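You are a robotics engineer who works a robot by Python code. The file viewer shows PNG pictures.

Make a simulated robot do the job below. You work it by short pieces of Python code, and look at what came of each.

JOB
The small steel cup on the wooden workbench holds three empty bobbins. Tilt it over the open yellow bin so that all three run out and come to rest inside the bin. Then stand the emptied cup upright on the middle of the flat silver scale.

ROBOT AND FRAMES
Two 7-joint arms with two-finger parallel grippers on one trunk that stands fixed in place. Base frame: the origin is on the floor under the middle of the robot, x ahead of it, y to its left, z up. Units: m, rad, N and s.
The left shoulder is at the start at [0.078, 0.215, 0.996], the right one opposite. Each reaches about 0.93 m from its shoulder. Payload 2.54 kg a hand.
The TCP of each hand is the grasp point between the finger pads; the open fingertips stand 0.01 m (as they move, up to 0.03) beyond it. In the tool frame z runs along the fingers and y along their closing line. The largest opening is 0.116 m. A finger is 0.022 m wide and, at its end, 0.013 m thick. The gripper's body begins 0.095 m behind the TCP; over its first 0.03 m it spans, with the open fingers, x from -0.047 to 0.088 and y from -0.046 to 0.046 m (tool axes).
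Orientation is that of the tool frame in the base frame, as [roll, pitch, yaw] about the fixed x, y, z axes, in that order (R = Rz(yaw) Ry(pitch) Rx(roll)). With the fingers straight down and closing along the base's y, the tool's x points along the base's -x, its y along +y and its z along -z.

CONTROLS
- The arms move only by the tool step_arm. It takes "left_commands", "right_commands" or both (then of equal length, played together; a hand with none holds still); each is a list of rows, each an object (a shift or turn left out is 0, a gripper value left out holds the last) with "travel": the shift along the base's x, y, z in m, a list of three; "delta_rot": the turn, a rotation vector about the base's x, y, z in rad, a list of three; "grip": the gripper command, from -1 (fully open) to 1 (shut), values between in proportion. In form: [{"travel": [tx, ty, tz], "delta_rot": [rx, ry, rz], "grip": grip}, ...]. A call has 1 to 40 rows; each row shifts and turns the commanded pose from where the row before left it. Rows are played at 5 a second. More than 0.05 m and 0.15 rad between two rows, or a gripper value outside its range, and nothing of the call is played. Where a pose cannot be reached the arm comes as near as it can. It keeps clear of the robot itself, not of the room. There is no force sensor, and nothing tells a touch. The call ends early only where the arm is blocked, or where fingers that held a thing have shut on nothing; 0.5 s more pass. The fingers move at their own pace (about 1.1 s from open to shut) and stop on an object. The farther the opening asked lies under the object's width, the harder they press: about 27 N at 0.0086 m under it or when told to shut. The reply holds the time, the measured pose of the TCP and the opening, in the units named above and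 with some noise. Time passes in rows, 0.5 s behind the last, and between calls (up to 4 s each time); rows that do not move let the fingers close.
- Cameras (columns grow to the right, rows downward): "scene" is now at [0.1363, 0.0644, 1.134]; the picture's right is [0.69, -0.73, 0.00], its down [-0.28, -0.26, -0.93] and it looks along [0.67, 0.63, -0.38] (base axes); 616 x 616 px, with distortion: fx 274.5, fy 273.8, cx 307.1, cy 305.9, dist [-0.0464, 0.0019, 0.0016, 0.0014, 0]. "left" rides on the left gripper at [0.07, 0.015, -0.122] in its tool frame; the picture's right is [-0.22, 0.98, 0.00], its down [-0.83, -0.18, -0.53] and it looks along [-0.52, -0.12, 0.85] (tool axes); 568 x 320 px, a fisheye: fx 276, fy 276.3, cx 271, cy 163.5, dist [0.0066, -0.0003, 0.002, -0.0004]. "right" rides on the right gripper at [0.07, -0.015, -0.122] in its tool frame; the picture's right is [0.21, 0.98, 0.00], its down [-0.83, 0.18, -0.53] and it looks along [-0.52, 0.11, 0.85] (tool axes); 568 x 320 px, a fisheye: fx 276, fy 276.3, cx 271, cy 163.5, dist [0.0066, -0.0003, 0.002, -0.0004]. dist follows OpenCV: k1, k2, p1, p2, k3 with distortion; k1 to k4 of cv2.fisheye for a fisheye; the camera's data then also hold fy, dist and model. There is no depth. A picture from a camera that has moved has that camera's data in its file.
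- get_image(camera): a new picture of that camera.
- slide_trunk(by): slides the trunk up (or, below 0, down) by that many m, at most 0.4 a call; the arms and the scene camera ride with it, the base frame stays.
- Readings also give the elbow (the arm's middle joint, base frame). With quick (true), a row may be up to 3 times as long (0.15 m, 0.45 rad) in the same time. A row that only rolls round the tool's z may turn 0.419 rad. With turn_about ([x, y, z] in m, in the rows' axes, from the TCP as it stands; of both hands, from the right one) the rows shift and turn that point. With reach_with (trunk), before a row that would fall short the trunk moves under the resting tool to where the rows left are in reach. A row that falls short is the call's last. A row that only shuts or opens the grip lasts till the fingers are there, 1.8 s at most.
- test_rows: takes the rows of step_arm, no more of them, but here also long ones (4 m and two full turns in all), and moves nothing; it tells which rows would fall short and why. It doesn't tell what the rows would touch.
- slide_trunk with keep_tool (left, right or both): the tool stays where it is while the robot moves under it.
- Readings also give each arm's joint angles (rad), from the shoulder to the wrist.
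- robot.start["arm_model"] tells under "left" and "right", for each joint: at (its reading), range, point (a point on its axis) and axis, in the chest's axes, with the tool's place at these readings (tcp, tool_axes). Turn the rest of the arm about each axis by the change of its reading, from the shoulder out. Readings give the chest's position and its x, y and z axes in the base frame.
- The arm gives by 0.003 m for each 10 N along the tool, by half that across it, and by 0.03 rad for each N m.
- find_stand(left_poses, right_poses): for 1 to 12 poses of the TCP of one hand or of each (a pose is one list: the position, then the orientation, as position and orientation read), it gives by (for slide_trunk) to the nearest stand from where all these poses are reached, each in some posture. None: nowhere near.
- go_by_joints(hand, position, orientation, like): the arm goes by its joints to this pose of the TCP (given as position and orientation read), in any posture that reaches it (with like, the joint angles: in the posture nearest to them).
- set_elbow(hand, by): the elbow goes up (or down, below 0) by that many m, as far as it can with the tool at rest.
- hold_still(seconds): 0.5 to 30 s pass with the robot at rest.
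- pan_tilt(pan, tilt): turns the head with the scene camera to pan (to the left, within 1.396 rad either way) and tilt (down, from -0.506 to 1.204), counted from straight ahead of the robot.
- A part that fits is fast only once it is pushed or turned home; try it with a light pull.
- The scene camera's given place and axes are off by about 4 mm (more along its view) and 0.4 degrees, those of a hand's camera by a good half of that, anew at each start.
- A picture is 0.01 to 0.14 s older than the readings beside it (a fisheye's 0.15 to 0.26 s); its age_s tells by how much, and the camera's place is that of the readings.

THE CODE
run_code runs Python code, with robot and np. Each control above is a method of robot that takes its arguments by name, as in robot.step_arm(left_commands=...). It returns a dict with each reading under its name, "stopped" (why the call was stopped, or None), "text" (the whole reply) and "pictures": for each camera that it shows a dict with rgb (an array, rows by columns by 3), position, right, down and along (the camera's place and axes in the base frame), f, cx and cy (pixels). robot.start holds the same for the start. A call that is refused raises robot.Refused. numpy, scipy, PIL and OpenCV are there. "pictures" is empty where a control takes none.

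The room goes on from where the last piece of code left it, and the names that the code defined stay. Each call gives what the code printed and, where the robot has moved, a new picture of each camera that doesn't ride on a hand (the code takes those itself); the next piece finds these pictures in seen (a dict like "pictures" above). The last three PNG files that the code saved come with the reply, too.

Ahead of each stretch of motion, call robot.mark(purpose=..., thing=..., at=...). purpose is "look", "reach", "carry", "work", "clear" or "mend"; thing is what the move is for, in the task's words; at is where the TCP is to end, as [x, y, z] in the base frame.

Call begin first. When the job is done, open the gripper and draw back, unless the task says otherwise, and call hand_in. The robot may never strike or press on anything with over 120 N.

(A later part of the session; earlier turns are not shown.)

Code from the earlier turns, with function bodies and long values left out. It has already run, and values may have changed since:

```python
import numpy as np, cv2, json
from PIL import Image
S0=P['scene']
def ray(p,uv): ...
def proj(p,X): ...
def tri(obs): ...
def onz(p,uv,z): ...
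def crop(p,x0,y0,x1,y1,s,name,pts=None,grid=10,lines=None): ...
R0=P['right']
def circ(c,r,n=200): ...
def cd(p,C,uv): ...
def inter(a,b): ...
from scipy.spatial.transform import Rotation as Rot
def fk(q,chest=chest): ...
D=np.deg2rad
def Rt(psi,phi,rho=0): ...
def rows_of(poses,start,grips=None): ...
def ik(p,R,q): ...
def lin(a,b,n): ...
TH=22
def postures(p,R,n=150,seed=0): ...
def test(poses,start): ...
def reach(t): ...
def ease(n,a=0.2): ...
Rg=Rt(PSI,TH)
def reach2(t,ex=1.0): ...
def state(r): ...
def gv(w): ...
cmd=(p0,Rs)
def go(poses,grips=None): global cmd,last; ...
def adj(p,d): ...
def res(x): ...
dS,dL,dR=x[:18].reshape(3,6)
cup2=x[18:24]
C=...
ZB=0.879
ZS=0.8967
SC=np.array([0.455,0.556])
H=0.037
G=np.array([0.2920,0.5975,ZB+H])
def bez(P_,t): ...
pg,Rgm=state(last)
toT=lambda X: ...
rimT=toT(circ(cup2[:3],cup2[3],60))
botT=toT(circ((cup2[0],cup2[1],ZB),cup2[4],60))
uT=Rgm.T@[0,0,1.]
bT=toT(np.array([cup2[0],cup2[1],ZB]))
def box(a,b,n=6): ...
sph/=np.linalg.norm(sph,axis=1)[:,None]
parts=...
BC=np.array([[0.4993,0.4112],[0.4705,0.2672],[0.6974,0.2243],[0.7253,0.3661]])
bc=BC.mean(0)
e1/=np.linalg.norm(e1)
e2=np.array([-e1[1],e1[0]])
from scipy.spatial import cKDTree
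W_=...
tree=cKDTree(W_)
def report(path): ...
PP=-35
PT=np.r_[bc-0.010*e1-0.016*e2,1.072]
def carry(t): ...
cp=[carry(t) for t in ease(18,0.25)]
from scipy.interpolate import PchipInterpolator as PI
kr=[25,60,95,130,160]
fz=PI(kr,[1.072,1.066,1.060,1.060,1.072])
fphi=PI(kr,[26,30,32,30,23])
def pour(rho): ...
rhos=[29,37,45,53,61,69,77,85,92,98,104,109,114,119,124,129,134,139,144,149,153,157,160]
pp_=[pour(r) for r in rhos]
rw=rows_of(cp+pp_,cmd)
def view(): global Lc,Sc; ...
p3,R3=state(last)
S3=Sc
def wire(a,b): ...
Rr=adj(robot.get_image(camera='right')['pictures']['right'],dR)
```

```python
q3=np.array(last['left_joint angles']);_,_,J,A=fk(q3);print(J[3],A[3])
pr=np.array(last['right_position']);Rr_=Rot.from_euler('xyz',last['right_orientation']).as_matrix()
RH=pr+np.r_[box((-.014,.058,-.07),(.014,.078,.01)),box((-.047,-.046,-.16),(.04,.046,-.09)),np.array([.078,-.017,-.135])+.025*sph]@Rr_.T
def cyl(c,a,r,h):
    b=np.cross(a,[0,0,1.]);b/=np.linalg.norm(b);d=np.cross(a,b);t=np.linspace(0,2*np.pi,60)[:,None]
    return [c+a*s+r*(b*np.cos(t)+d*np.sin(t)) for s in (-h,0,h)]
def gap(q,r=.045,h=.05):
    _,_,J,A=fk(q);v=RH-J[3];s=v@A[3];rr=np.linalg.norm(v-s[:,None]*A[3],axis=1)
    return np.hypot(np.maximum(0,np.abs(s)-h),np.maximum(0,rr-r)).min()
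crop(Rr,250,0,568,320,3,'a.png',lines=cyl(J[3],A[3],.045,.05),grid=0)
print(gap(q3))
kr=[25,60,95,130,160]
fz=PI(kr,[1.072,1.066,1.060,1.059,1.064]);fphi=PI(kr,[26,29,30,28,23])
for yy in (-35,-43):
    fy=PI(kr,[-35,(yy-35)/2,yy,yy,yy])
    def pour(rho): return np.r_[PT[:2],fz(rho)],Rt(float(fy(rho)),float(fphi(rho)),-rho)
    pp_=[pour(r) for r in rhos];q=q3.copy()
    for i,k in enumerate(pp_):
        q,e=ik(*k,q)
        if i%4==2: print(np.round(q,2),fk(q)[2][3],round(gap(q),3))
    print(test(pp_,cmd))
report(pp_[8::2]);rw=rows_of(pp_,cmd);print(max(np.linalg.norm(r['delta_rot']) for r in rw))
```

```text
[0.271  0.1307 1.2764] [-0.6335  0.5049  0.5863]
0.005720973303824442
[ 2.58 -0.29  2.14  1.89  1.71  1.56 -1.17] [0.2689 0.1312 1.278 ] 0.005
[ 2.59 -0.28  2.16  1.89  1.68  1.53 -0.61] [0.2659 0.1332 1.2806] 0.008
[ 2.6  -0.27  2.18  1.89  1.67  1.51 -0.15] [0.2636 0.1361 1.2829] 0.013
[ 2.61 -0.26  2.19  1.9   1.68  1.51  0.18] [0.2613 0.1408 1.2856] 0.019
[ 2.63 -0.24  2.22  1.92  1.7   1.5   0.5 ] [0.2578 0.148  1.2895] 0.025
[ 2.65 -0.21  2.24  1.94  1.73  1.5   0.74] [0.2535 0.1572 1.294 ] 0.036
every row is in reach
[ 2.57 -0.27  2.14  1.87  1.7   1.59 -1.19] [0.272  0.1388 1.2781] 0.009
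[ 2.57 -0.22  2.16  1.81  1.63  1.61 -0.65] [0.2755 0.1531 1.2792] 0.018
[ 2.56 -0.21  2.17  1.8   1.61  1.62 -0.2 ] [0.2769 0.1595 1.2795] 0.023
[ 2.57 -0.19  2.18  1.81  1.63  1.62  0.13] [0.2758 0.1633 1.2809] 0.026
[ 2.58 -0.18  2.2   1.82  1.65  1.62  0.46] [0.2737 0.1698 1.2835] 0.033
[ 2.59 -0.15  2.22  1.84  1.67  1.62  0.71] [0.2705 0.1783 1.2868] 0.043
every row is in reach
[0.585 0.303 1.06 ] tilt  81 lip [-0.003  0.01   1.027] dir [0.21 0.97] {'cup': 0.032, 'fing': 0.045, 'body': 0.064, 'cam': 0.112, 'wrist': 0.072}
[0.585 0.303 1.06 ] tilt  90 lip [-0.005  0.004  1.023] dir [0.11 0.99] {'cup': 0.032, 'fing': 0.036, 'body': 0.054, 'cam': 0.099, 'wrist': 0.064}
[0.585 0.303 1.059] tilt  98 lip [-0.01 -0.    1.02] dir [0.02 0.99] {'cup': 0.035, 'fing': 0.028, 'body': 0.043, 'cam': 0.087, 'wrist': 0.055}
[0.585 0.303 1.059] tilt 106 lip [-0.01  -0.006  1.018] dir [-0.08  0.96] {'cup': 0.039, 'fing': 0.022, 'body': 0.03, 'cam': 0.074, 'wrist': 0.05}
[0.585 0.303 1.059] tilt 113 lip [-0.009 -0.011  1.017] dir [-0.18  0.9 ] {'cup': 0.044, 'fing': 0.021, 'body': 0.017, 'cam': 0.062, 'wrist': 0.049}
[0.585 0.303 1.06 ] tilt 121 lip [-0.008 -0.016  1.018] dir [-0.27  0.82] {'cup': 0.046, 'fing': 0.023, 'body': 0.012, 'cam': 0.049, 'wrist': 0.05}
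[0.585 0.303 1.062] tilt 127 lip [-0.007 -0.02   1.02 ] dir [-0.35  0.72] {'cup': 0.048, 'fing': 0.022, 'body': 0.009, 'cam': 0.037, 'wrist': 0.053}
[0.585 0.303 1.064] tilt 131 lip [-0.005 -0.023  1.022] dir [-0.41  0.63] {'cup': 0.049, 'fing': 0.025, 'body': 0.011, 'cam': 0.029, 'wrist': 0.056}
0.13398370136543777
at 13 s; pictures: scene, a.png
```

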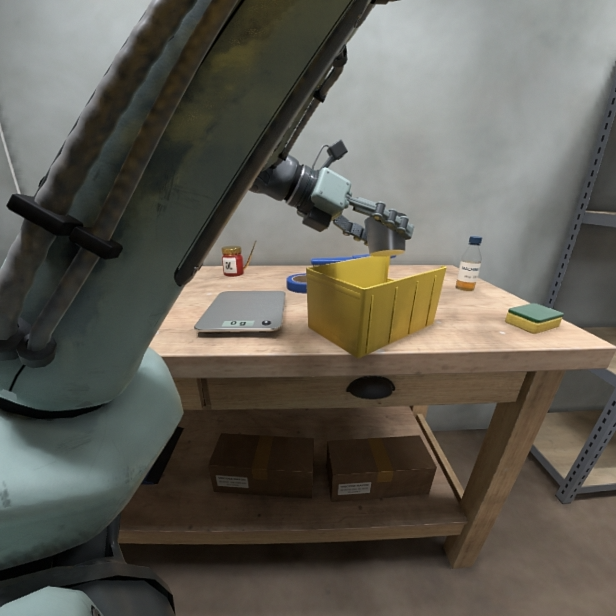

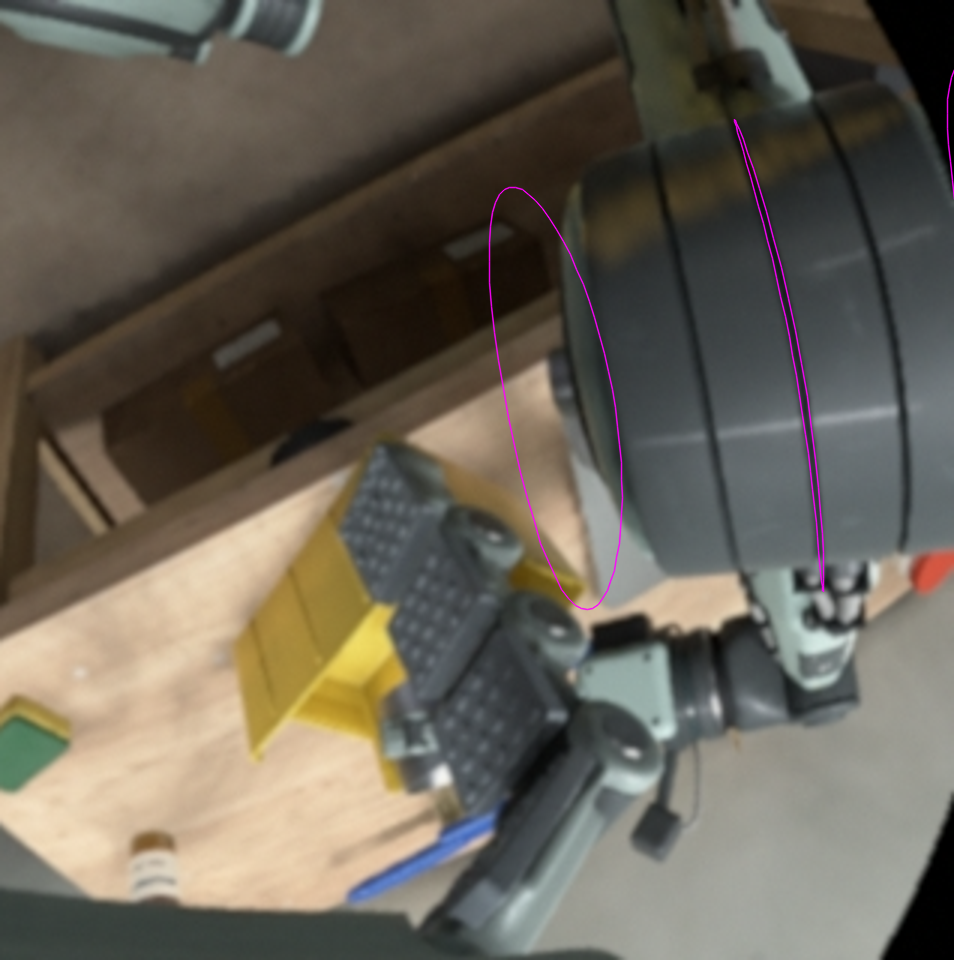

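```python
fy=PI(kr,[-35,-39,-41,-41,-41]);fz=PI(kr,[1.072,1.066,1.060,1.059,1.067])
pp_=[pour(r) for r in rhos]
t=test(pp_,cmd);print(t);assert t.startswith('every')
robot.mark(purpose='work',thing='tilt the steel cup over the yellow bin so the three bobbins run out',at=[float(v) for v in pp_[-1][0]])
go(pp_)
Lc=adj(robot.get_image(camera='left')['pictures']['left'],dL);Sc=adj(robot.get_image(camera='scene')['pictures']['scene'],dS)
Rr=adj(robot.get_image(camera='right')['pictures']['right'],dR)
crop(Lc,0,0,568,320,2,'a.png',grid=0);crop(Sc,220,160,470,370,5,'b.png',grid=0);crop(Rr,300,100,500,300,4,'c.png',grid=0)
```

```text
every row is in reach
t: 18.0
left_position: [0.5851, 0.3027, 1.0682]
left_orientation: [2.471, 1.047, 1.68]
left_opening: 0.0677
left_joint angles: [2.597, -0.175, 2.208, 1.854, 1.691, 1.611, 0.737]
left_elbow: [0.268, 0.1691, 1.2862]
right_position: [0.3339, 0.003, 1.266]
right_orientation: [3.14, 0.0, 3.141]
right_opening: 0.1159
right_joint angles: [2.96, 0.106, -2.098, 1.117, -0.232, 2.012, -2.21]
right_elbow: [0.1501, -0.2348, 1.3362]
left joints allow a turn about the tool's z of: [3.84, -2.269]
trunk travel left (down, up): [-0.232, 0.057]
chest position: [0.0484, -0.0003, 0.9954]
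chest axes: [[1.0, 0.0, -0.0001], [0.0, 1.0, 0.0001], [0.0001, -0.0001, 1.0]]
head pan, tilt: [0.756, 0.389]
stopped None err [-0.0002 -0.0007  0.0012] [-0.0023  0.0036 -0.0027]
at 18 s; pictures: scene, a.png, b.png, c.png
```

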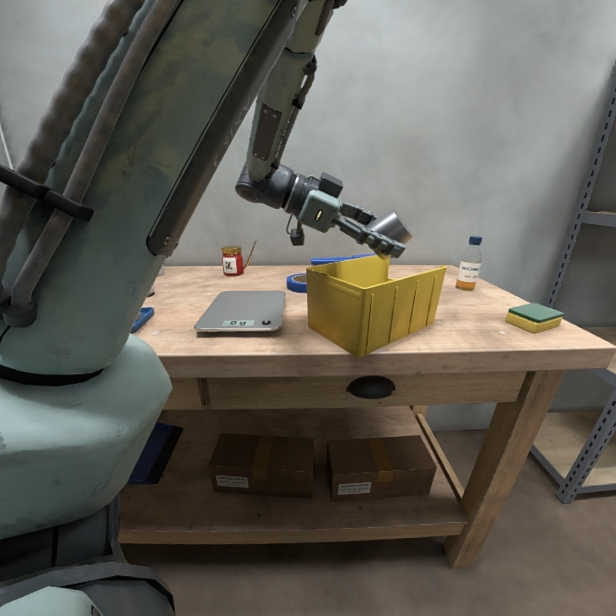

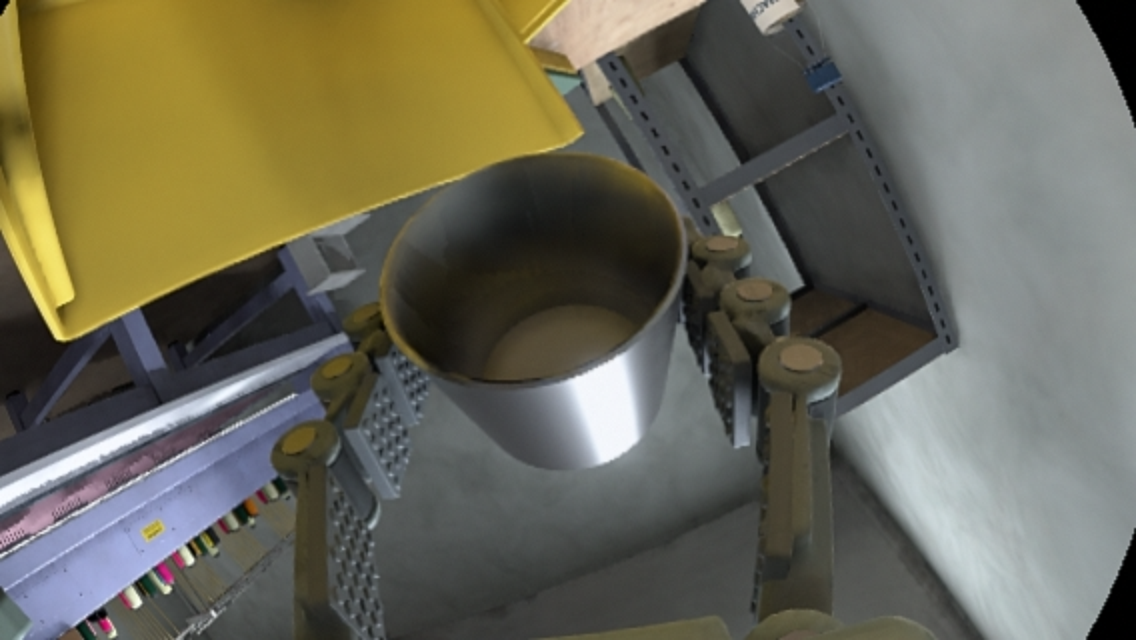

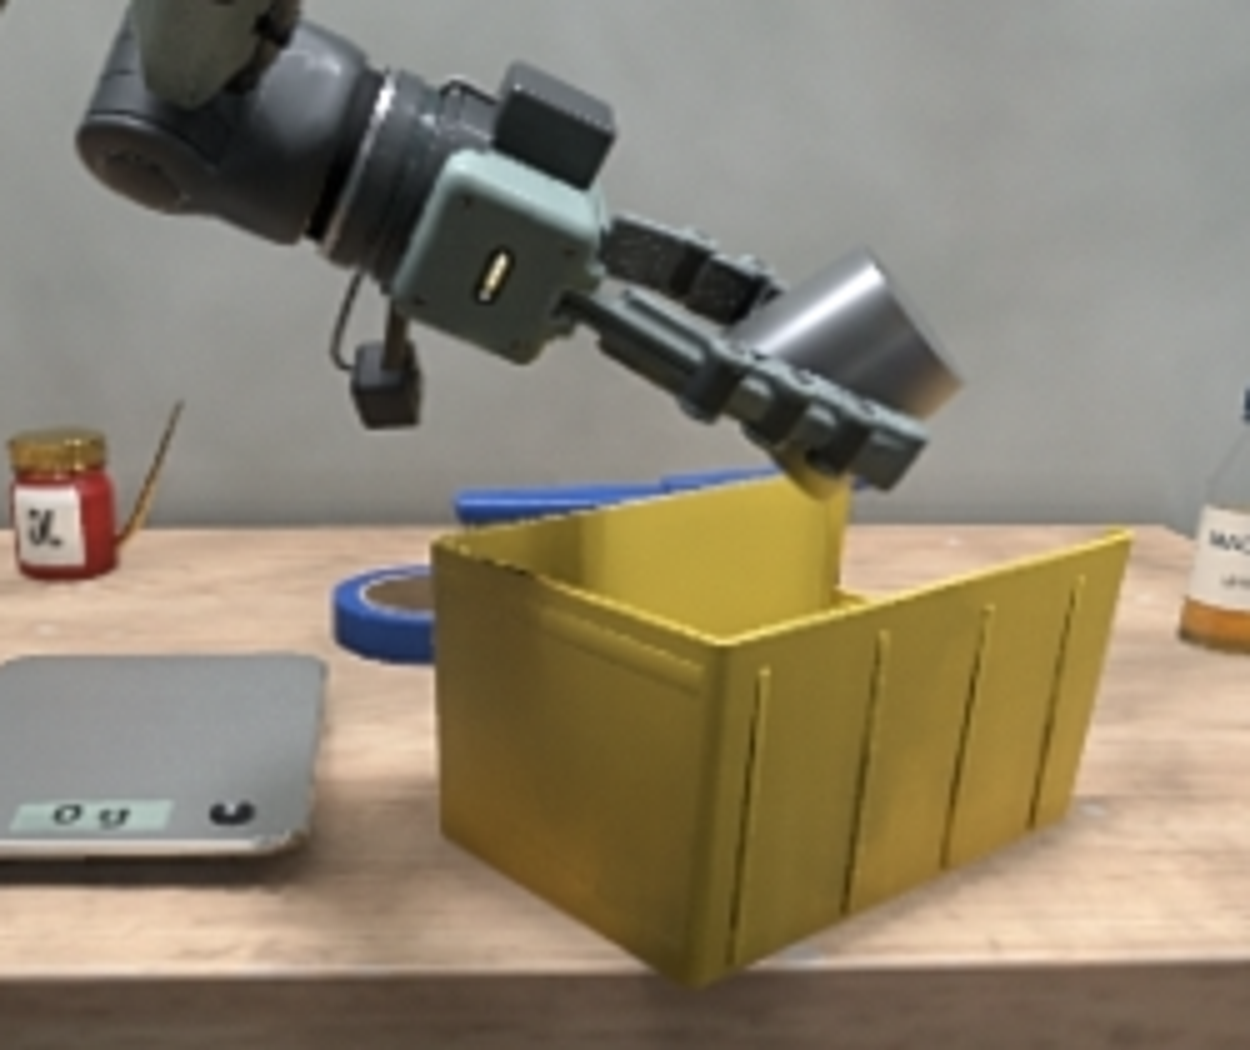

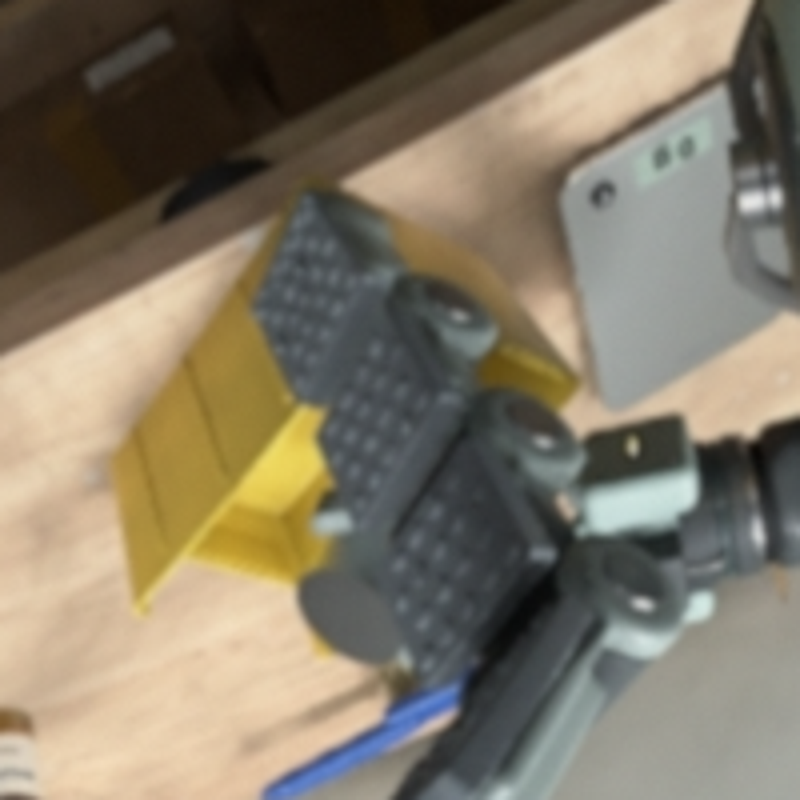

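```python
pN,RN=state(last)
M=np.stack([Lc['right'],Lc['down'],Lc['along']],1);camT=RN.T@(Lc['position']-pN);camM=RN.T@M
def camat(p,R):
    q=dict(Lc);q['position']=p+R@camT;q['right'],q['down'],q['along']=(R@camM).T;return q
mask=np.ones((320,568),np.uint8)
for poly in [[(380,290),(430,195),(560,150),(660,180),(690,240),(660,420),(570,472),(480,440)],[(380,300),(345,315),(310,380),(272,450),(300,640),(385,640),(375,520),(410,460),(430,380)],[(685,215),(750,240),(840,360),(835,640),(755,640),(755,450),(730,445),(680,330)],[(540,640),(720,615),(880,615),(880,640)]]:
    cv2.fillPoly(mask,[np.array(poly,np.int32)//2],0)
FL=np.array([np.r_[bc+a*e1+b*e2,0.893] for a in np.linspace(-.098,.098,21) for b in np.linspace(-.056,.056,13)])
def vis(p,R):
    c=camat(p,R);uv=np.round(proj(c,FL)).astype(int);ok=(uv[:,0]>=0)&(uv[:,0]<568)&(uv[:,1]>=0)&(uv[:,1]<320)
    ok[ok]=mask[uv[ok,1],uv[ok,0]]>0
    X=FL+(c['position']-FL)*((1.003-FL[:,2])/(c['position'][2]-FL[:,2]))[:,None]
    return ok&(np.abs((X[:,:2]-bc)@e1)<.113)&(np.abs((X[:,:2]-bc)@e2)<.07)
out=[]
for dx in (-0.02,0,0.015):
  for dy in (0,0.02,0.04,0.06):
    for z in (1.08,1.11):
      for ya in (-40,-30):
        for ph in (22,32,42):
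          for ro in (0,-25,-50,-75,-100,-120):
            p=np.array([PT[0]+dx,PT[1]+dy,z]);out.append((round(vis(p,Rt(ya,ph,ro)).mean(),2),dx,dy,z,ya,ph,ro))
out.sort(reverse=True)
for o in out[:15]:print(o)
for o in [o for o in out if o[5]==22][:5]+[o for o in out if o[5]==32][:5]:print(o)
for o in [out[0],[o for o in out if o[5]==22][0],[o for o in out if o[5]==32][0]]:
    v=vis(np.array([PT[0]+o[1],PT[1]+o[2],o[3]]),Rt(*o[4:])).reshape(21,13).T[::-1]
    print(o);print('\n'.join(''.join('.#'[int(k)] for k in r) for r in v))
```

```text
(np.float64(1.0), 0.015, 0, 1.11, -30, 42, -100)
(np.float64(1.0), 0.015, 0, 1.11, -30, 22, -75)
(np.float64(1.0), 0.015, 0, 1.08, -30, 42, -100)
(np.float64(1.0), 0, 0, 1.11, -30, 22, -75)
(np.float64(1.0), 0, 0, 1.11, -40, 22, -75)
(np.float64(1.0), -0.02, 0, 1.11, -30, 22, -75)
(np.float64(1.0), -0.02, 0, 1.11, -40, 22, -75)
(np.float64(0.99), 0, 0, 1.11, -30, 42, -100)
(np.float64(0.99), 0, 0, 1.11, -30, 32, -100)
(np.float64(0.99), 0, 0, 1.08, -30, 42, -100)
(np.float64(0.99), 0, 0, 1.08, -30, 32, -100)
(np.float64(0.99), -0.02, 0, 1.11, -30, 32, -75)
(np.float64(0.99), -0.02, 0, 1.11, -30, 32, -100)
(np.float64(0.98), 0.015, 0, 1.11, -30, 32, -100)
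(np.float64(0.98), 0, 0, 1.11, -40, 42, -100)
(np.float64(1.0), 0.015, 0, 1.11, -30, 22, -75)
(np.float64(1.0), 0, 0, 1.11, -30, 22, -75)
(np.float64(1.0), 0, 0, 1.11, -40, 22, -75)
(np.float64(1.0), -0.02, 0, 1.11, -30, 22, -75)
(np.float64(1.0), -0.02, 0, 1.11, -40, 22, -75)
(np.float64(0.99), 0, 0, 1.11, -30, 32, -100)
(np.float64(0.99), 0, 0, 1.08, -30, 32, -100)
(np.float64(0.99), -0.02, 0, 1.11, -30, 32, -75)
(np.float64(0.99), -0.02, 0, 1.11, -30, 32, -100)
(np.float64(0.98), 0.015, 0, 1.11, -30, 32, -100)
(np.float64(1.0), 0.015, 0, 1.11, -30, 42, -100)
#####################
#####################
#####################
#####################
#####################
#####################
#####################
#####################
#####################
#####################
#####################
#####################
#####################
(np.float64(1.0), 0.015, 0, 1.11, -30, 22, -75)
#####################
#####################
#####################
#####################
#####################
#####################
#####################
#####################
#####################
#####################
#####################
#####################
#####################
(np.float64(0.99), 0, 0, 1.11, -30, 32, -100)
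..###################
.####################
#####################
#####################
#####################
#####################
#####################
#####################
#####################
#####################
#####################
#####################
#####################
at 18 s; pictures: none, as the robot has not moved
```

```python
PV=np.array([PT[0]-0.012,PT[1]+0.006,1.097]);a0=cmd[0].copy()
bp=[(a0+(PV-a0)*t,Rt(-41-2*t,23-t,-160+85*t)) for t in ease(12,0.15)]
print(vis(*bp[-1]).mean());report(bp[::2])
q=np.array(last['left_joint angles'])
for k in bp: q,e=ik(*k,q)
print(fk(q)[2][3],gap(q))
t=test(bp,cmd);print(t);assert t.startswith('every') and gap(q)>0.008 and vis(*bp[-1]).mean()>0.9
PL=np.array([SC[0],SC[1],ZS+H])
robot.mark(purpose='carry',thing='emptied steel cup',at=[float(v) for v in PL])
go(bp)
Lc=adj(robot.get_image(camera='left')['pictures']['left'],dL);LV=Lc
crop(Lc,0,0,568,320,2,'a.png',grid=0)
```

```text
0.8937728937728938
[0.585 0.304 1.068] tilt 130 lip [-0.008 -0.023  1.026] dir [-0.41  0.65] {'cup': 0.051, 'fing': 0.027, 'body': 0.014, 'cam': 0.033, 'wrist': 0.058}
[0.583 0.305 1.073] tilt 122 lip [-0.012 -0.017  1.031] dir [-0.25  0.81] {'cup': 0.057, 'fing': 0.031, 'body': 0.017, 'cam': 0.054, 'wrist': 0.055}
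[0.58  0.306 1.079] tilt 111 lip [-0.016 -0.008  1.037] dir [-0.09  0.93] {'cup': 0.061, 'fing': 0.036, 'body': 0.033, 'cam': 0.078, 'wrist': 0.056}
[0.578 0.307 1.085] tilt  98 lip [-0.015  0.002  1.046] dir [0.06 0.99] {'cup': 0.059, 'fing': 0.041, 'body': 0.059, 'cam': 0.103, 'wrist': 0.067}
[0.576 0.308 1.091] tilt  84 lip [-0.014  0.011  1.057] dir [0.18 0.98] {'cup': 0.059, 'fing': 0.053, 'body': 0.08, 'cam': 0.128, 'wrist': 0.084}
[0.574 0.309 1.096] tilt  71 lip [-0.013  0.018  1.069] dir [0.25 0.91] {'cup': 0.062, 'fing': 0.066, 'body': 0.08, 'cam': 0.149, 'wrist': 0.091}
[0.2712 0.165  1.2844] 0.029936413230116476
every row is in reach
Traceback (most recent call last):
  File "code22", line 8, in <module>
    t=test(bp,cmd);print(t);assert t.startswith('every') and gap(q)>0.008 and vis(*bp[-1]).mean()>0.9
                                   ^^^^^^^^^^^^^^^^^^^^^^^^^^^^^^^^^^^^^^^^^^^^^^^^^^^^^^^^^^^^^^^^^^
AssertionError
at 18 s; pictures: scene
```

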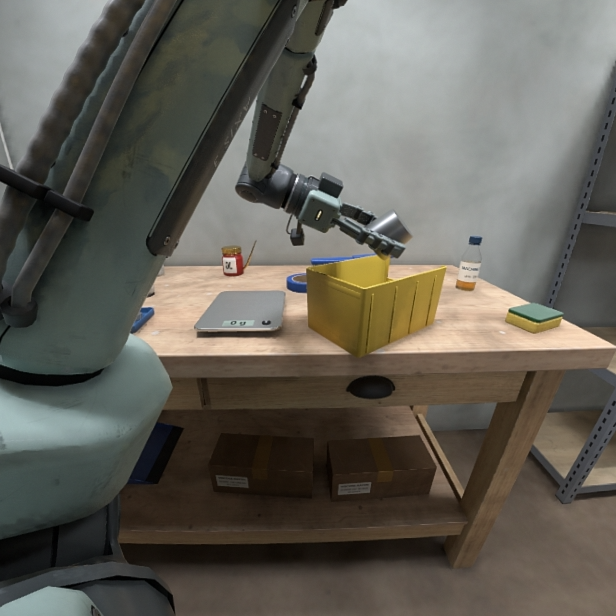

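```python
PV=np.array([PT[0]-0.015,PT[1]+0.001,1.103])
bp=[(a0+(PV-a0)*t,Rt(-41+1*t,23-t,-160+85*t)) for t in ease(12,0.15)]
print(vis(*bp[-1]).mean())
q=np.array(last['left_joint angles'])
for k in bp: q,e=ik(*k,q)
print(fk(q)[2][3],gap(q))
t=test(bp,cmd);print(t);assert t.startswith('every') and gap(q)>0.008 and vis(*bp[-1]).mean()>0.9
PL=np.array([SC[0],SC[1],ZS+H])
robot.mark(purpose='carry',thing='emptied steel cup',at=[float(v) for v in PL])
go(bp)
Lc=adj(robot.get_image(camera='left')['pictures']['left'],dL);LV=Lc
crop(Lc,0,0,568,320,2,'a.png',grid=0)
```

```text
0.9963369963369964
[0.2638 0.1485 1.2859] 0.021542821644168708
every row is in reach
t: 20.8
left_position: [0.5706, 0.3048, 1.1041]
left_orientation: [1.966, -0.243, 0.774]
left_opening: 0.0677
left_joint angles: [2.618, -0.232, 2.119, 1.868, 1.714, 1.686, -0.684]
left_elbow: [0.2575, 0.1496, 1.29]
right_position: [0.334, 0.0031, 1.2659]
right_orientation: [3.14, 0.0, 3.141]
right_opening: 0.1159
right_joint angles: [2.96, 0.106, -2.098, 1.117, -0.234, 2.011, -2.21]
right_elbow: [0.1504, -0.2346, 1.3408]
left joints allow a turn about the tool's z of: [2.269, -3.665]
trunk travel left (down, up): [-0.232, 0.057]
chest position: [0.0485, -0.0002, 0.9956]
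chest axes: [[1.0, 0.0, -0.0001], [0.0, 1.0, 0.0], [0.0001, 0.0, 1.0]]
head pan, tilt: [0.756, 0.389]
stopped None err [0.0003 0.0004 0.0011] [-0.0002 -0.0011  0.0011]
at 21 s; pictures: scene, a.png
```

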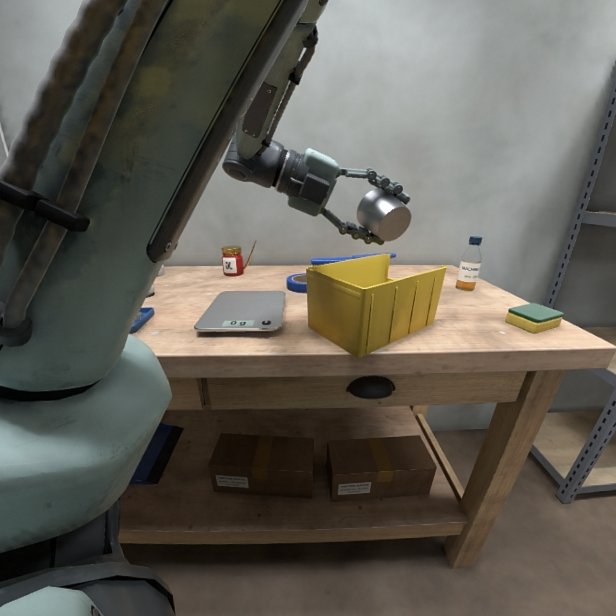

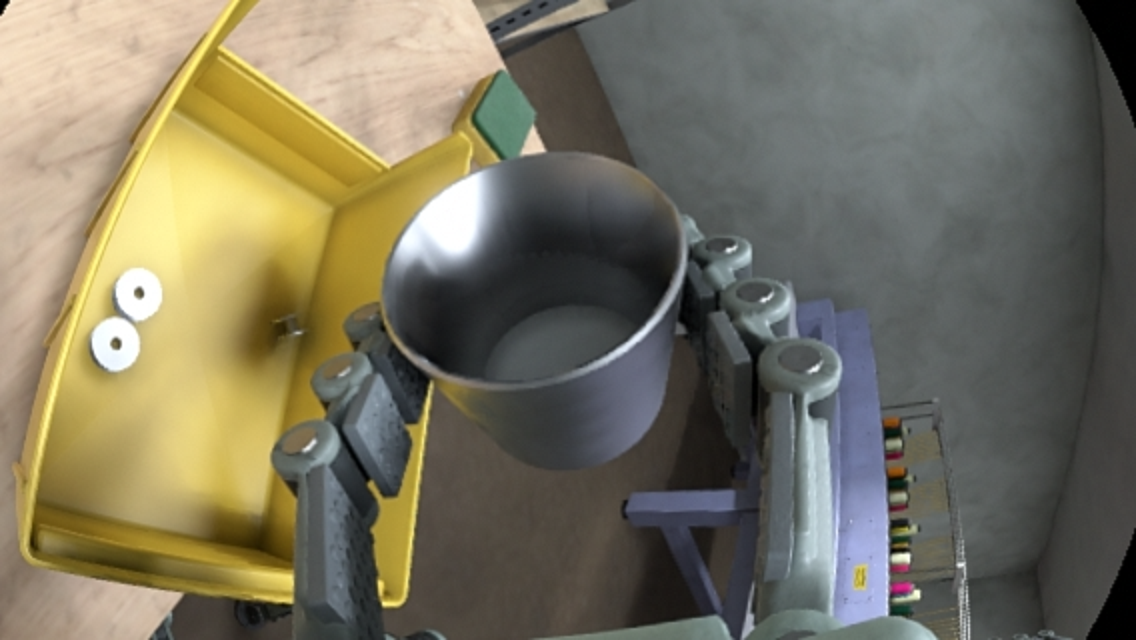

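```python
Lc=adj(robot.get_image(camera='left')['pictures']['left'],dL)
crop(Lc,30,115,180,205,8,'a.png',grid=0)
for u in [(69,147),(58,172),(144,163)]:
    X=onz(Lc,u,0.893);print(X,(X[:2]-bc)@e1,(X[:2]-bc)@e2)
YP=-15
Rp=Rot.from_rotvec([0,0,D(YP)]).as_matrix()@Rg
PL=np.r_[SC,ZS]-Rp@bT;print(PL,bT,Rp@uT)
a0=cmd[0].copy();HV=PL+[0,0,0.012]
def back(t):
    s=np.clip(t/0.62,0,1);s=np.sin(s*np.pi/2)*.4+.6*s
    return bez([a0,[0.50,0.44,1.11],HV+[0,0,0.13],HV],t),Rt(-40+(YP+40)*np.clip((t-.15)/.7,0,1),22,-75*(1-s))
kp=[back(t) for t in ease(22,0.2)]
report(kp);rw=rows_of(kp,cmd);print(max(np.linalg.norm(r['delta_rot']) for r in rw),max(np.linalg.norm(r['travel']) for r in rw))
q=np.array(last['left_joint angles'])
for k in kp: q,e=ik(*k,q);print(round(gap(q),3),end=' ')
print(test(kp+[(PL,Rp)],cmd))
```

```text
[0.6085 0.3538 0.893 ] 0.0031829448616682073 0.03786029029066944
[0.5818 0.3623 0.893 ] -0.024601436549343263 0.04112760472038032
[0.608 0.261 0.893] 0.020365698696140168 -0.053258573432970836
[0.4542 0.556  0.9345] [-0.0348 -0.0003  0.0149] [ 0.0033 -0.0038  1.    ]
[0.569 0.307 1.103] tilt  68 lip [-0.017  0.016  1.077] dir [0.22 0.9 ] {'cup': 0.067, 'fing': 0.07, 'body': 0.086, 'cam': 0.158, 'wrist': 0.099}
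[0.565 0.315 1.103] tilt  65 lip [-0.022  0.024  1.079] dir [0.22 0.88] {'cup': 0.071, 'fing': 0.071, 'body': 0.086, 'cam': 0.162, 'wrist': 0.1}
[0.558 0.328 1.104] tilt  61 lip [-0.032  0.038  1.082] dir [0.23 0.84] {'cup': 0.079, 'fing': 0.065, 'body': 0.087, 'cam': 0.169, 'wrist': 0.103}
[0.549 0.346 1.104] tilt  55 lip [-0.042  0.055  1.086] dir [0.24 0.78] {'cup': 0.071, 'fing': 0.057, 'body': 0.089, 'cam': 0.177, 'wrist': 0.107}
[0.539 0.368 1.103] tilt  47 lip [-0.054  0.076  1.091] dir [0.24 0.7 ] {'cup': 0.063, 'fing': 0.045, 'body': 0.094, 'cam': 0.187, 'wrist': 0.116}
[0.528 0.389 1.101] tilt  40 lip [-0.067  0.095  1.094] dir [0.2  0.61] {'cup': 0.053, 'fing': 0.045, 'body': 0.105, 'cam': 0.195, 'wrist': 0.131}
[0.519 0.409 1.099] tilt  33 lip [-0.083  0.115  1.096] dir [0.17 0.52] {'cup': 0.048, 'fing': 0.056, 'body': 0.12, 'cam': 0.202, 'wrist': 0.148}
[0.509 0.429 1.095] tilt  27 lip [-0.095  0.132  1.097] dir [0.14 0.43] {'cup': 0.05, 'fing': 0.067, 'body': 0.136, 'cam': 0.209, 'wrist': 0.163}
[0.501 0.447 1.09 ] tilt  20 lip [-0.107  0.148  1.097] dir [0.1  0.33] {'cup': 0.053, 'fing': 0.078, 'body': 0.148, 'cam': 0.214, 'wrist': 0.176}
[0.493 0.465 1.084] tilt  14 lip [-0.118  0.163  1.095] dir [0.07 0.24] {'cup': 0.052, 'fing': 0.069, 'body': 0.157, 'cam': 0.218, 'wrist': 0.186}
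[0.486 0.481 1.076] tilt   9 lip [-0.129  0.176  1.091] dir [0.04 0.15] {'cup': 0.053, 'fing': 0.064, 'body': 0.164, 'cam': 0.219, 'wrist': 0.194}
[0.479 0.496 1.067] tilt   4 lip [-0.139  0.189  1.086] dir [0.02 0.07] {'cup': 0.061, 'fing': 0.06, 'body': 0.171, 'cam': 0.219, 'wrist': 0.2}
[0.473 0.51  1.057] tilt   0 lip [-0.129  0.186  1.078] dir [0.01 0.  ] {'cup': 0.073, 'fing': 0.061, 'body': 0.177, 'cam': 0.217, 'wrist': 0.205}
[0.468 0.522 1.046] tilt   0 lip [-0.141  0.149  1.067] dir [ 0. -0.] {'cup': 0.084, 'fing': 0.066, 'body': 0.181, 'cam': 0.216, 'wrist': 0.208}
[0.464 0.532 1.033] tilt   0 lip [-0.146  0.16   1.053] dir [ 0. -0.] {'cup': 0.095, 'fing': 0.072, 'body': 0.183, 'cam': 0.214, 'wrist': 0.21}
[0.46  0.541 1.018] tilt   0 lip [-0.151  0.168  1.039] dir [ 0. -0.] {'cup': 0.102, 'fing': 0.076, 'body': 0.183, 'cam': 0.21, 'wrist': 0.209}
[0.458 0.547 1.002] tilt   0 lip [-0.154  0.176  1.023] dir [ 0. -0.] {'cup': 0.108, 'fing': 0.081, 'body': 0.181, 'cam': 0.205, 'wrist': 0.206}
[0.456 0.552 0.984] tilt   0 lip [-0.157  0.18   1.005] dir [ 0. -0.] {'cup': 0.111, 'fing': 0.086, 'body': 0.179, 'cam': 0.2, 'wrist': 0.203}
[0.455 0.555 0.968] tilt   0 lip [-0.158  0.182  0.989] dir [ 0. -0.] {'cup': 0.114, 'fing': 0.089, 'body': 0.176, 'cam': 0.196, 'wrist': 0.2}
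[0.454 0.556 0.956] tilt   0 lip [-0.158  0.183  0.977] dir [ 0. -0.] {'cup': 0.115, 'fing': 0.09, 'body': 0.173, 'cam': 0.193, 'wrist': 0.197}
[0.454 0.556 0.949] tilt   0 lip [-0.159  0.183  0.97 ] dir [ 0. -0.] {'cup': 0.115, 'fing': 0.09, 'body': 0.171, 'cam': 0.19, 'wrist': 0.196}
[0.454 0.556 0.947] tilt   0 lip [-0.159  0.183  0.967] dir [ 0. -0.] {'cup': 0.115, 'fing': 0.09, 'body': 0.17, 'cam': 0.19, 'wrist': 0.195}
0.14067784657126256 0.024428319090360806
0.027 0.032 0.039 0.05 0.064 0.075 0.087 0.098 0.11 0.121 0.132 0.142 0.151 0.16 0.168 0.175 0.181 0.192 0.201 0.207 0.211 0.212 every row is in reach
at 21 s; pictures: scene, a.png
```

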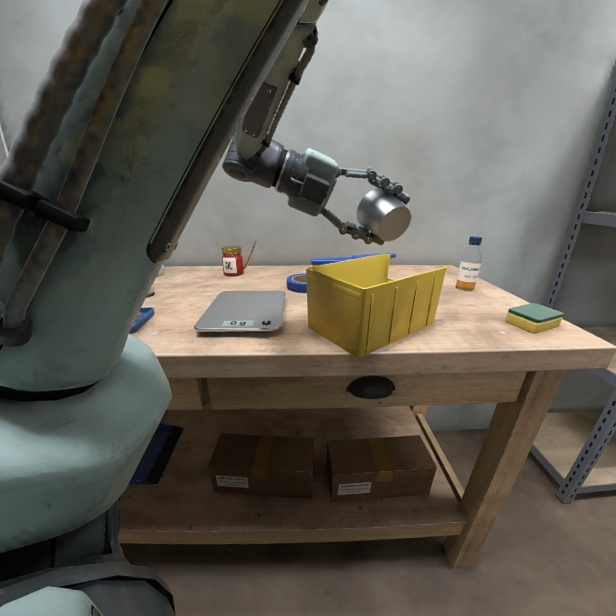

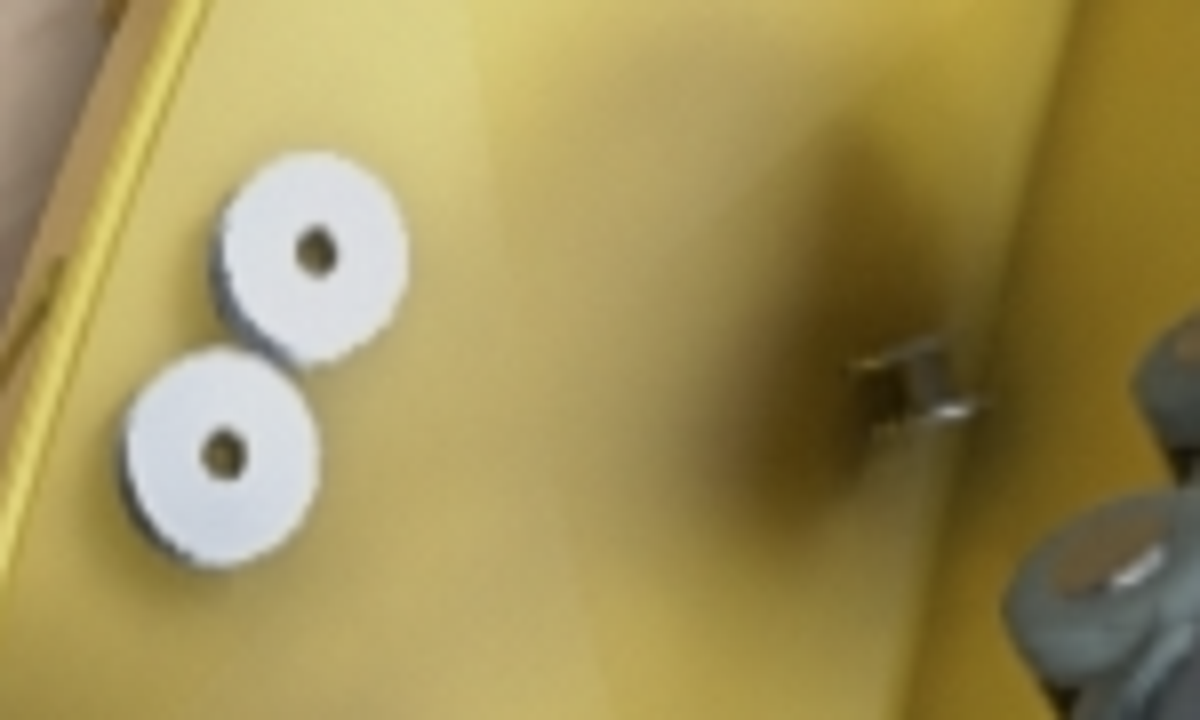

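```python
PL=np.array([0.4550,0.5562,0.9337]);HV=PL+[0,0,0.006]
kp=[back(t) for t in ease(22,0.2)]
kp=kp[:-1]+[(PL+[0,0,dz],Rp) for dz in (0.004,0.0015,0)]
robot.mark(purpose='carry',thing='emptied steel cup',at=[float(v) for v in PL])
go(kp)
Lc=adj(robot.get_image(camera='left')['pictures']['left'],dL);Sc=adj(robot.get_image(camera='scene')['pictures']['scene'],dS)
ln=[circ((*SC,ZS+0.059),cup2[3]),circ((*SC,ZS),cup2[4])]
crop(Lc,0,0,568,320,2,'a.png',lines=ln,grid=0);crop(Sc,130,240,300,350,7,'b.png',lines=ln,grid=0)
```

```text
t: 25.9
left_position: [0.4547, 0.5565, 0.9348]
left_orientation: [-3.141, -1.192, -0.26]
left_opening: 0.0677
left_joint angles: [2.485, 0.367, 1.908, 1.911, 1.719, 1.607, -2.429]
left_elbow: [0.2765, 0.356, 1.2462]
right_position: [0.3336, 0.0029, 1.2661]
right_orientation: [3.14, 0.001, 3.141]
right_opening: 0.1159
right_joint angles: [2.96, 0.106, -2.098, 1.119, -0.234, 2.011, -2.208]
right_elbow: [0.1504, -0.2346, 1.3408]
left joints allow a turn about the tool's z of: [0.698, -5.411]
trunk travel left (down, up): [-0.232, 0.057]
chest position: [0.0482, -0.0003, 0.9958]
chest axes: [[1.0, 0.0, 0.0002], [0.0, 1.0, 0.0002], [-0.0002, -0.0002, 1.0]]
head pan, tilt: [0.756, 0.389]
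stopped None err [-0.0003  0.0003  0.0011] [-0.0011 -0.0051  0.0023]
at 26 s; pictures: scene, a.png, b.png
```

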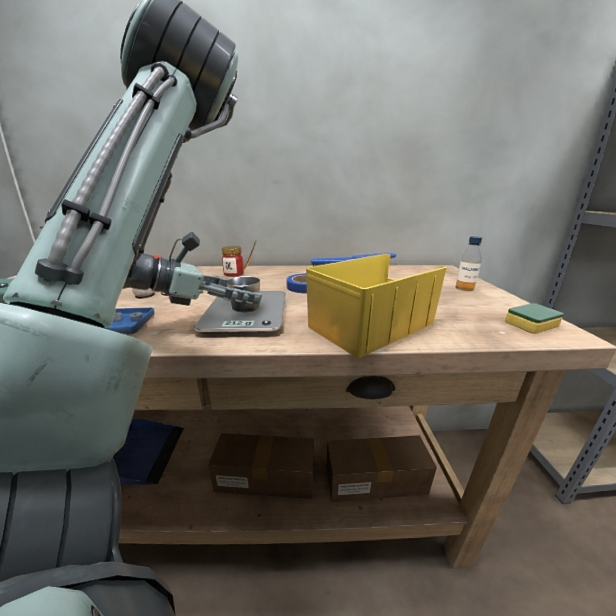

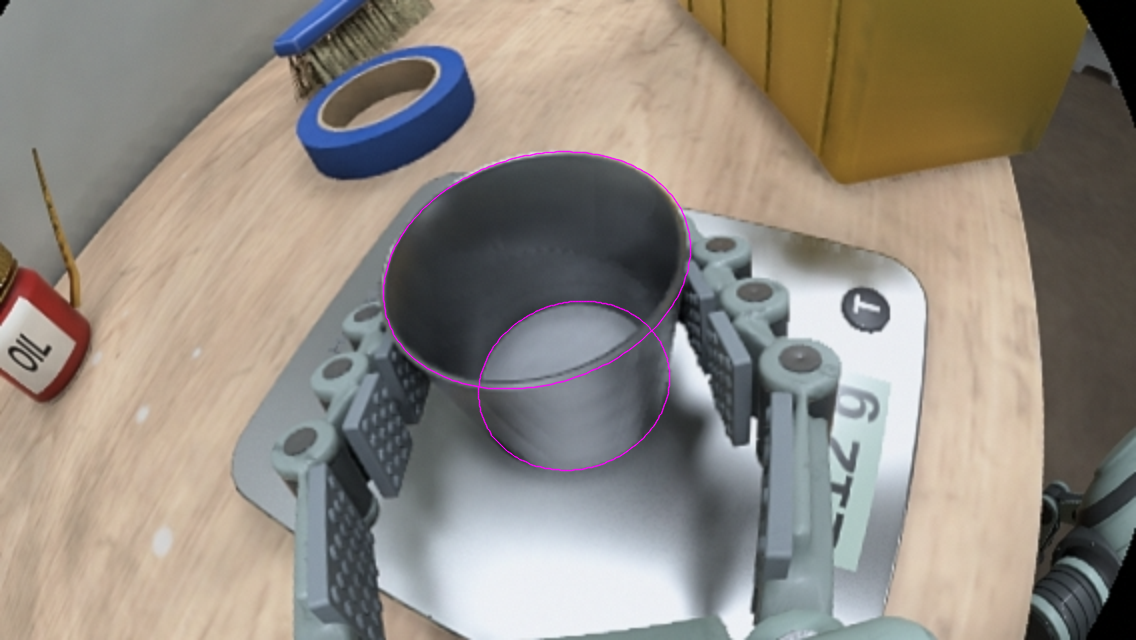

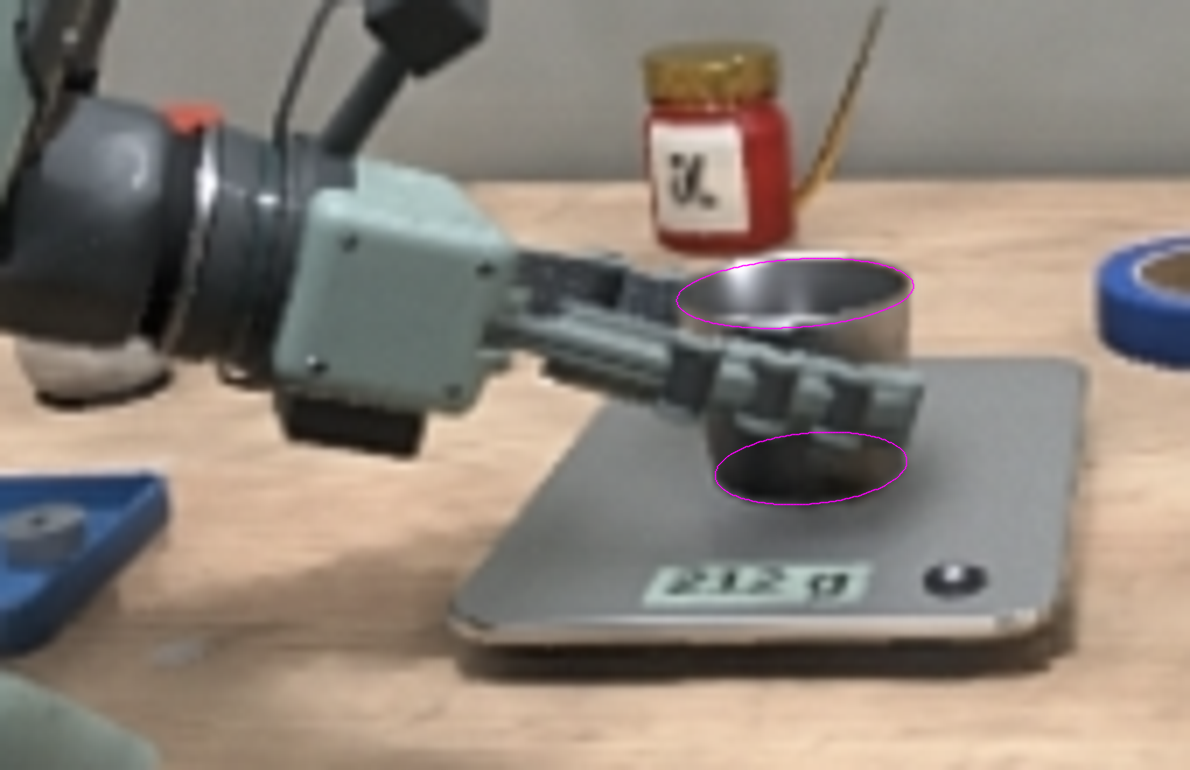

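```python
fp=np.array([np.cos(D(YP)),np.sin(D(YP)),0]);END=PL-0.095*fp+[0,0,0.11]
op=[(PL,Rp)]+[(bez([PL,PL-0.05*fp+[0,0,0.035],END],t),Rp) for t in ease(8,0.3)]
t=test(op,cmd);print(t);assert t.startswith('every')
robot.mark(purpose='clear',thing='emptied steel cup',at=[float(v) for v in END])
go(op,[-1]+[None]*8)
Lc=adj(robot.get_image(camera='left')['pictures']['left'],dL);Sc=adj(robot.get_image(camera='scene')['pictures']['scene'],dS)
ln=[circ((*SC,ZS+0.059),cup2[3]),circ((*SC,ZS),cup2[4]),np.array([np.r_[C[i]+(C[(i+1)%4]-C[i])*t,ZS] for i in range(4) for t in np.linspace(0,1,20)])]
crop(Lc,0,0,568,320,2,'a.png',lines=ln,grid=0)
Image.fromarray(np.vstack([S0['rgb'][215:375],Sc['rgb'][215:375]])).resize((1540,800),Image.LANCZOS).save('b.png')
Rr=adj(robot.get_image(camera='right')['pictures']['right'],dR)
Image.fromarray(np.hstack([R0['rgb'][50:,320:],Rr['rgb'][50:,320:]])).resize((1488,810),Image.LANCZOS).save('c.png')
```

```text
every row is in reach
t: 28.7
left_position: [0.3628, 0.5803, 1.044]
left_orientation: [3.137, -1.188, -0.253]
left_opening: 0.1157
left_joint angles: [2.662, 0.314, 1.578, 1.845, 1.508, 1.812, -2.274]
left_elbow: [0.2301, 0.3413, 1.2832]
right_position: [0.3338, 0.0032, 1.2659]
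right_orientation: [3.14, 0.0, 3.141]
right_opening: 0.1159
right_joint angles: [2.958, 0.106, -2.098, 1.119, -0.234, 2.011, -2.208]
right_elbow: [0.1504, -0.2346, 1.3408]
left joints allow a turn about the tool's z of: [0.698, -5.236]
trunk travel left (down, up): [-0.232, 0.057]
chest position: [0.0484, -0.0002, 0.9957]
chest axes: [[1.0, 0.0, 0.0], [0.0, 1.0, 0.0], [0.0, 0.0, 1.0]]
head pan, tilt: [0.756, 0.389]
stopped None err [-0.0004 -0.0005  0.0003] [-0.002  -0.0007  0.0045]
at 29 s; pictures: scene, a.png, b.png, c.png
```

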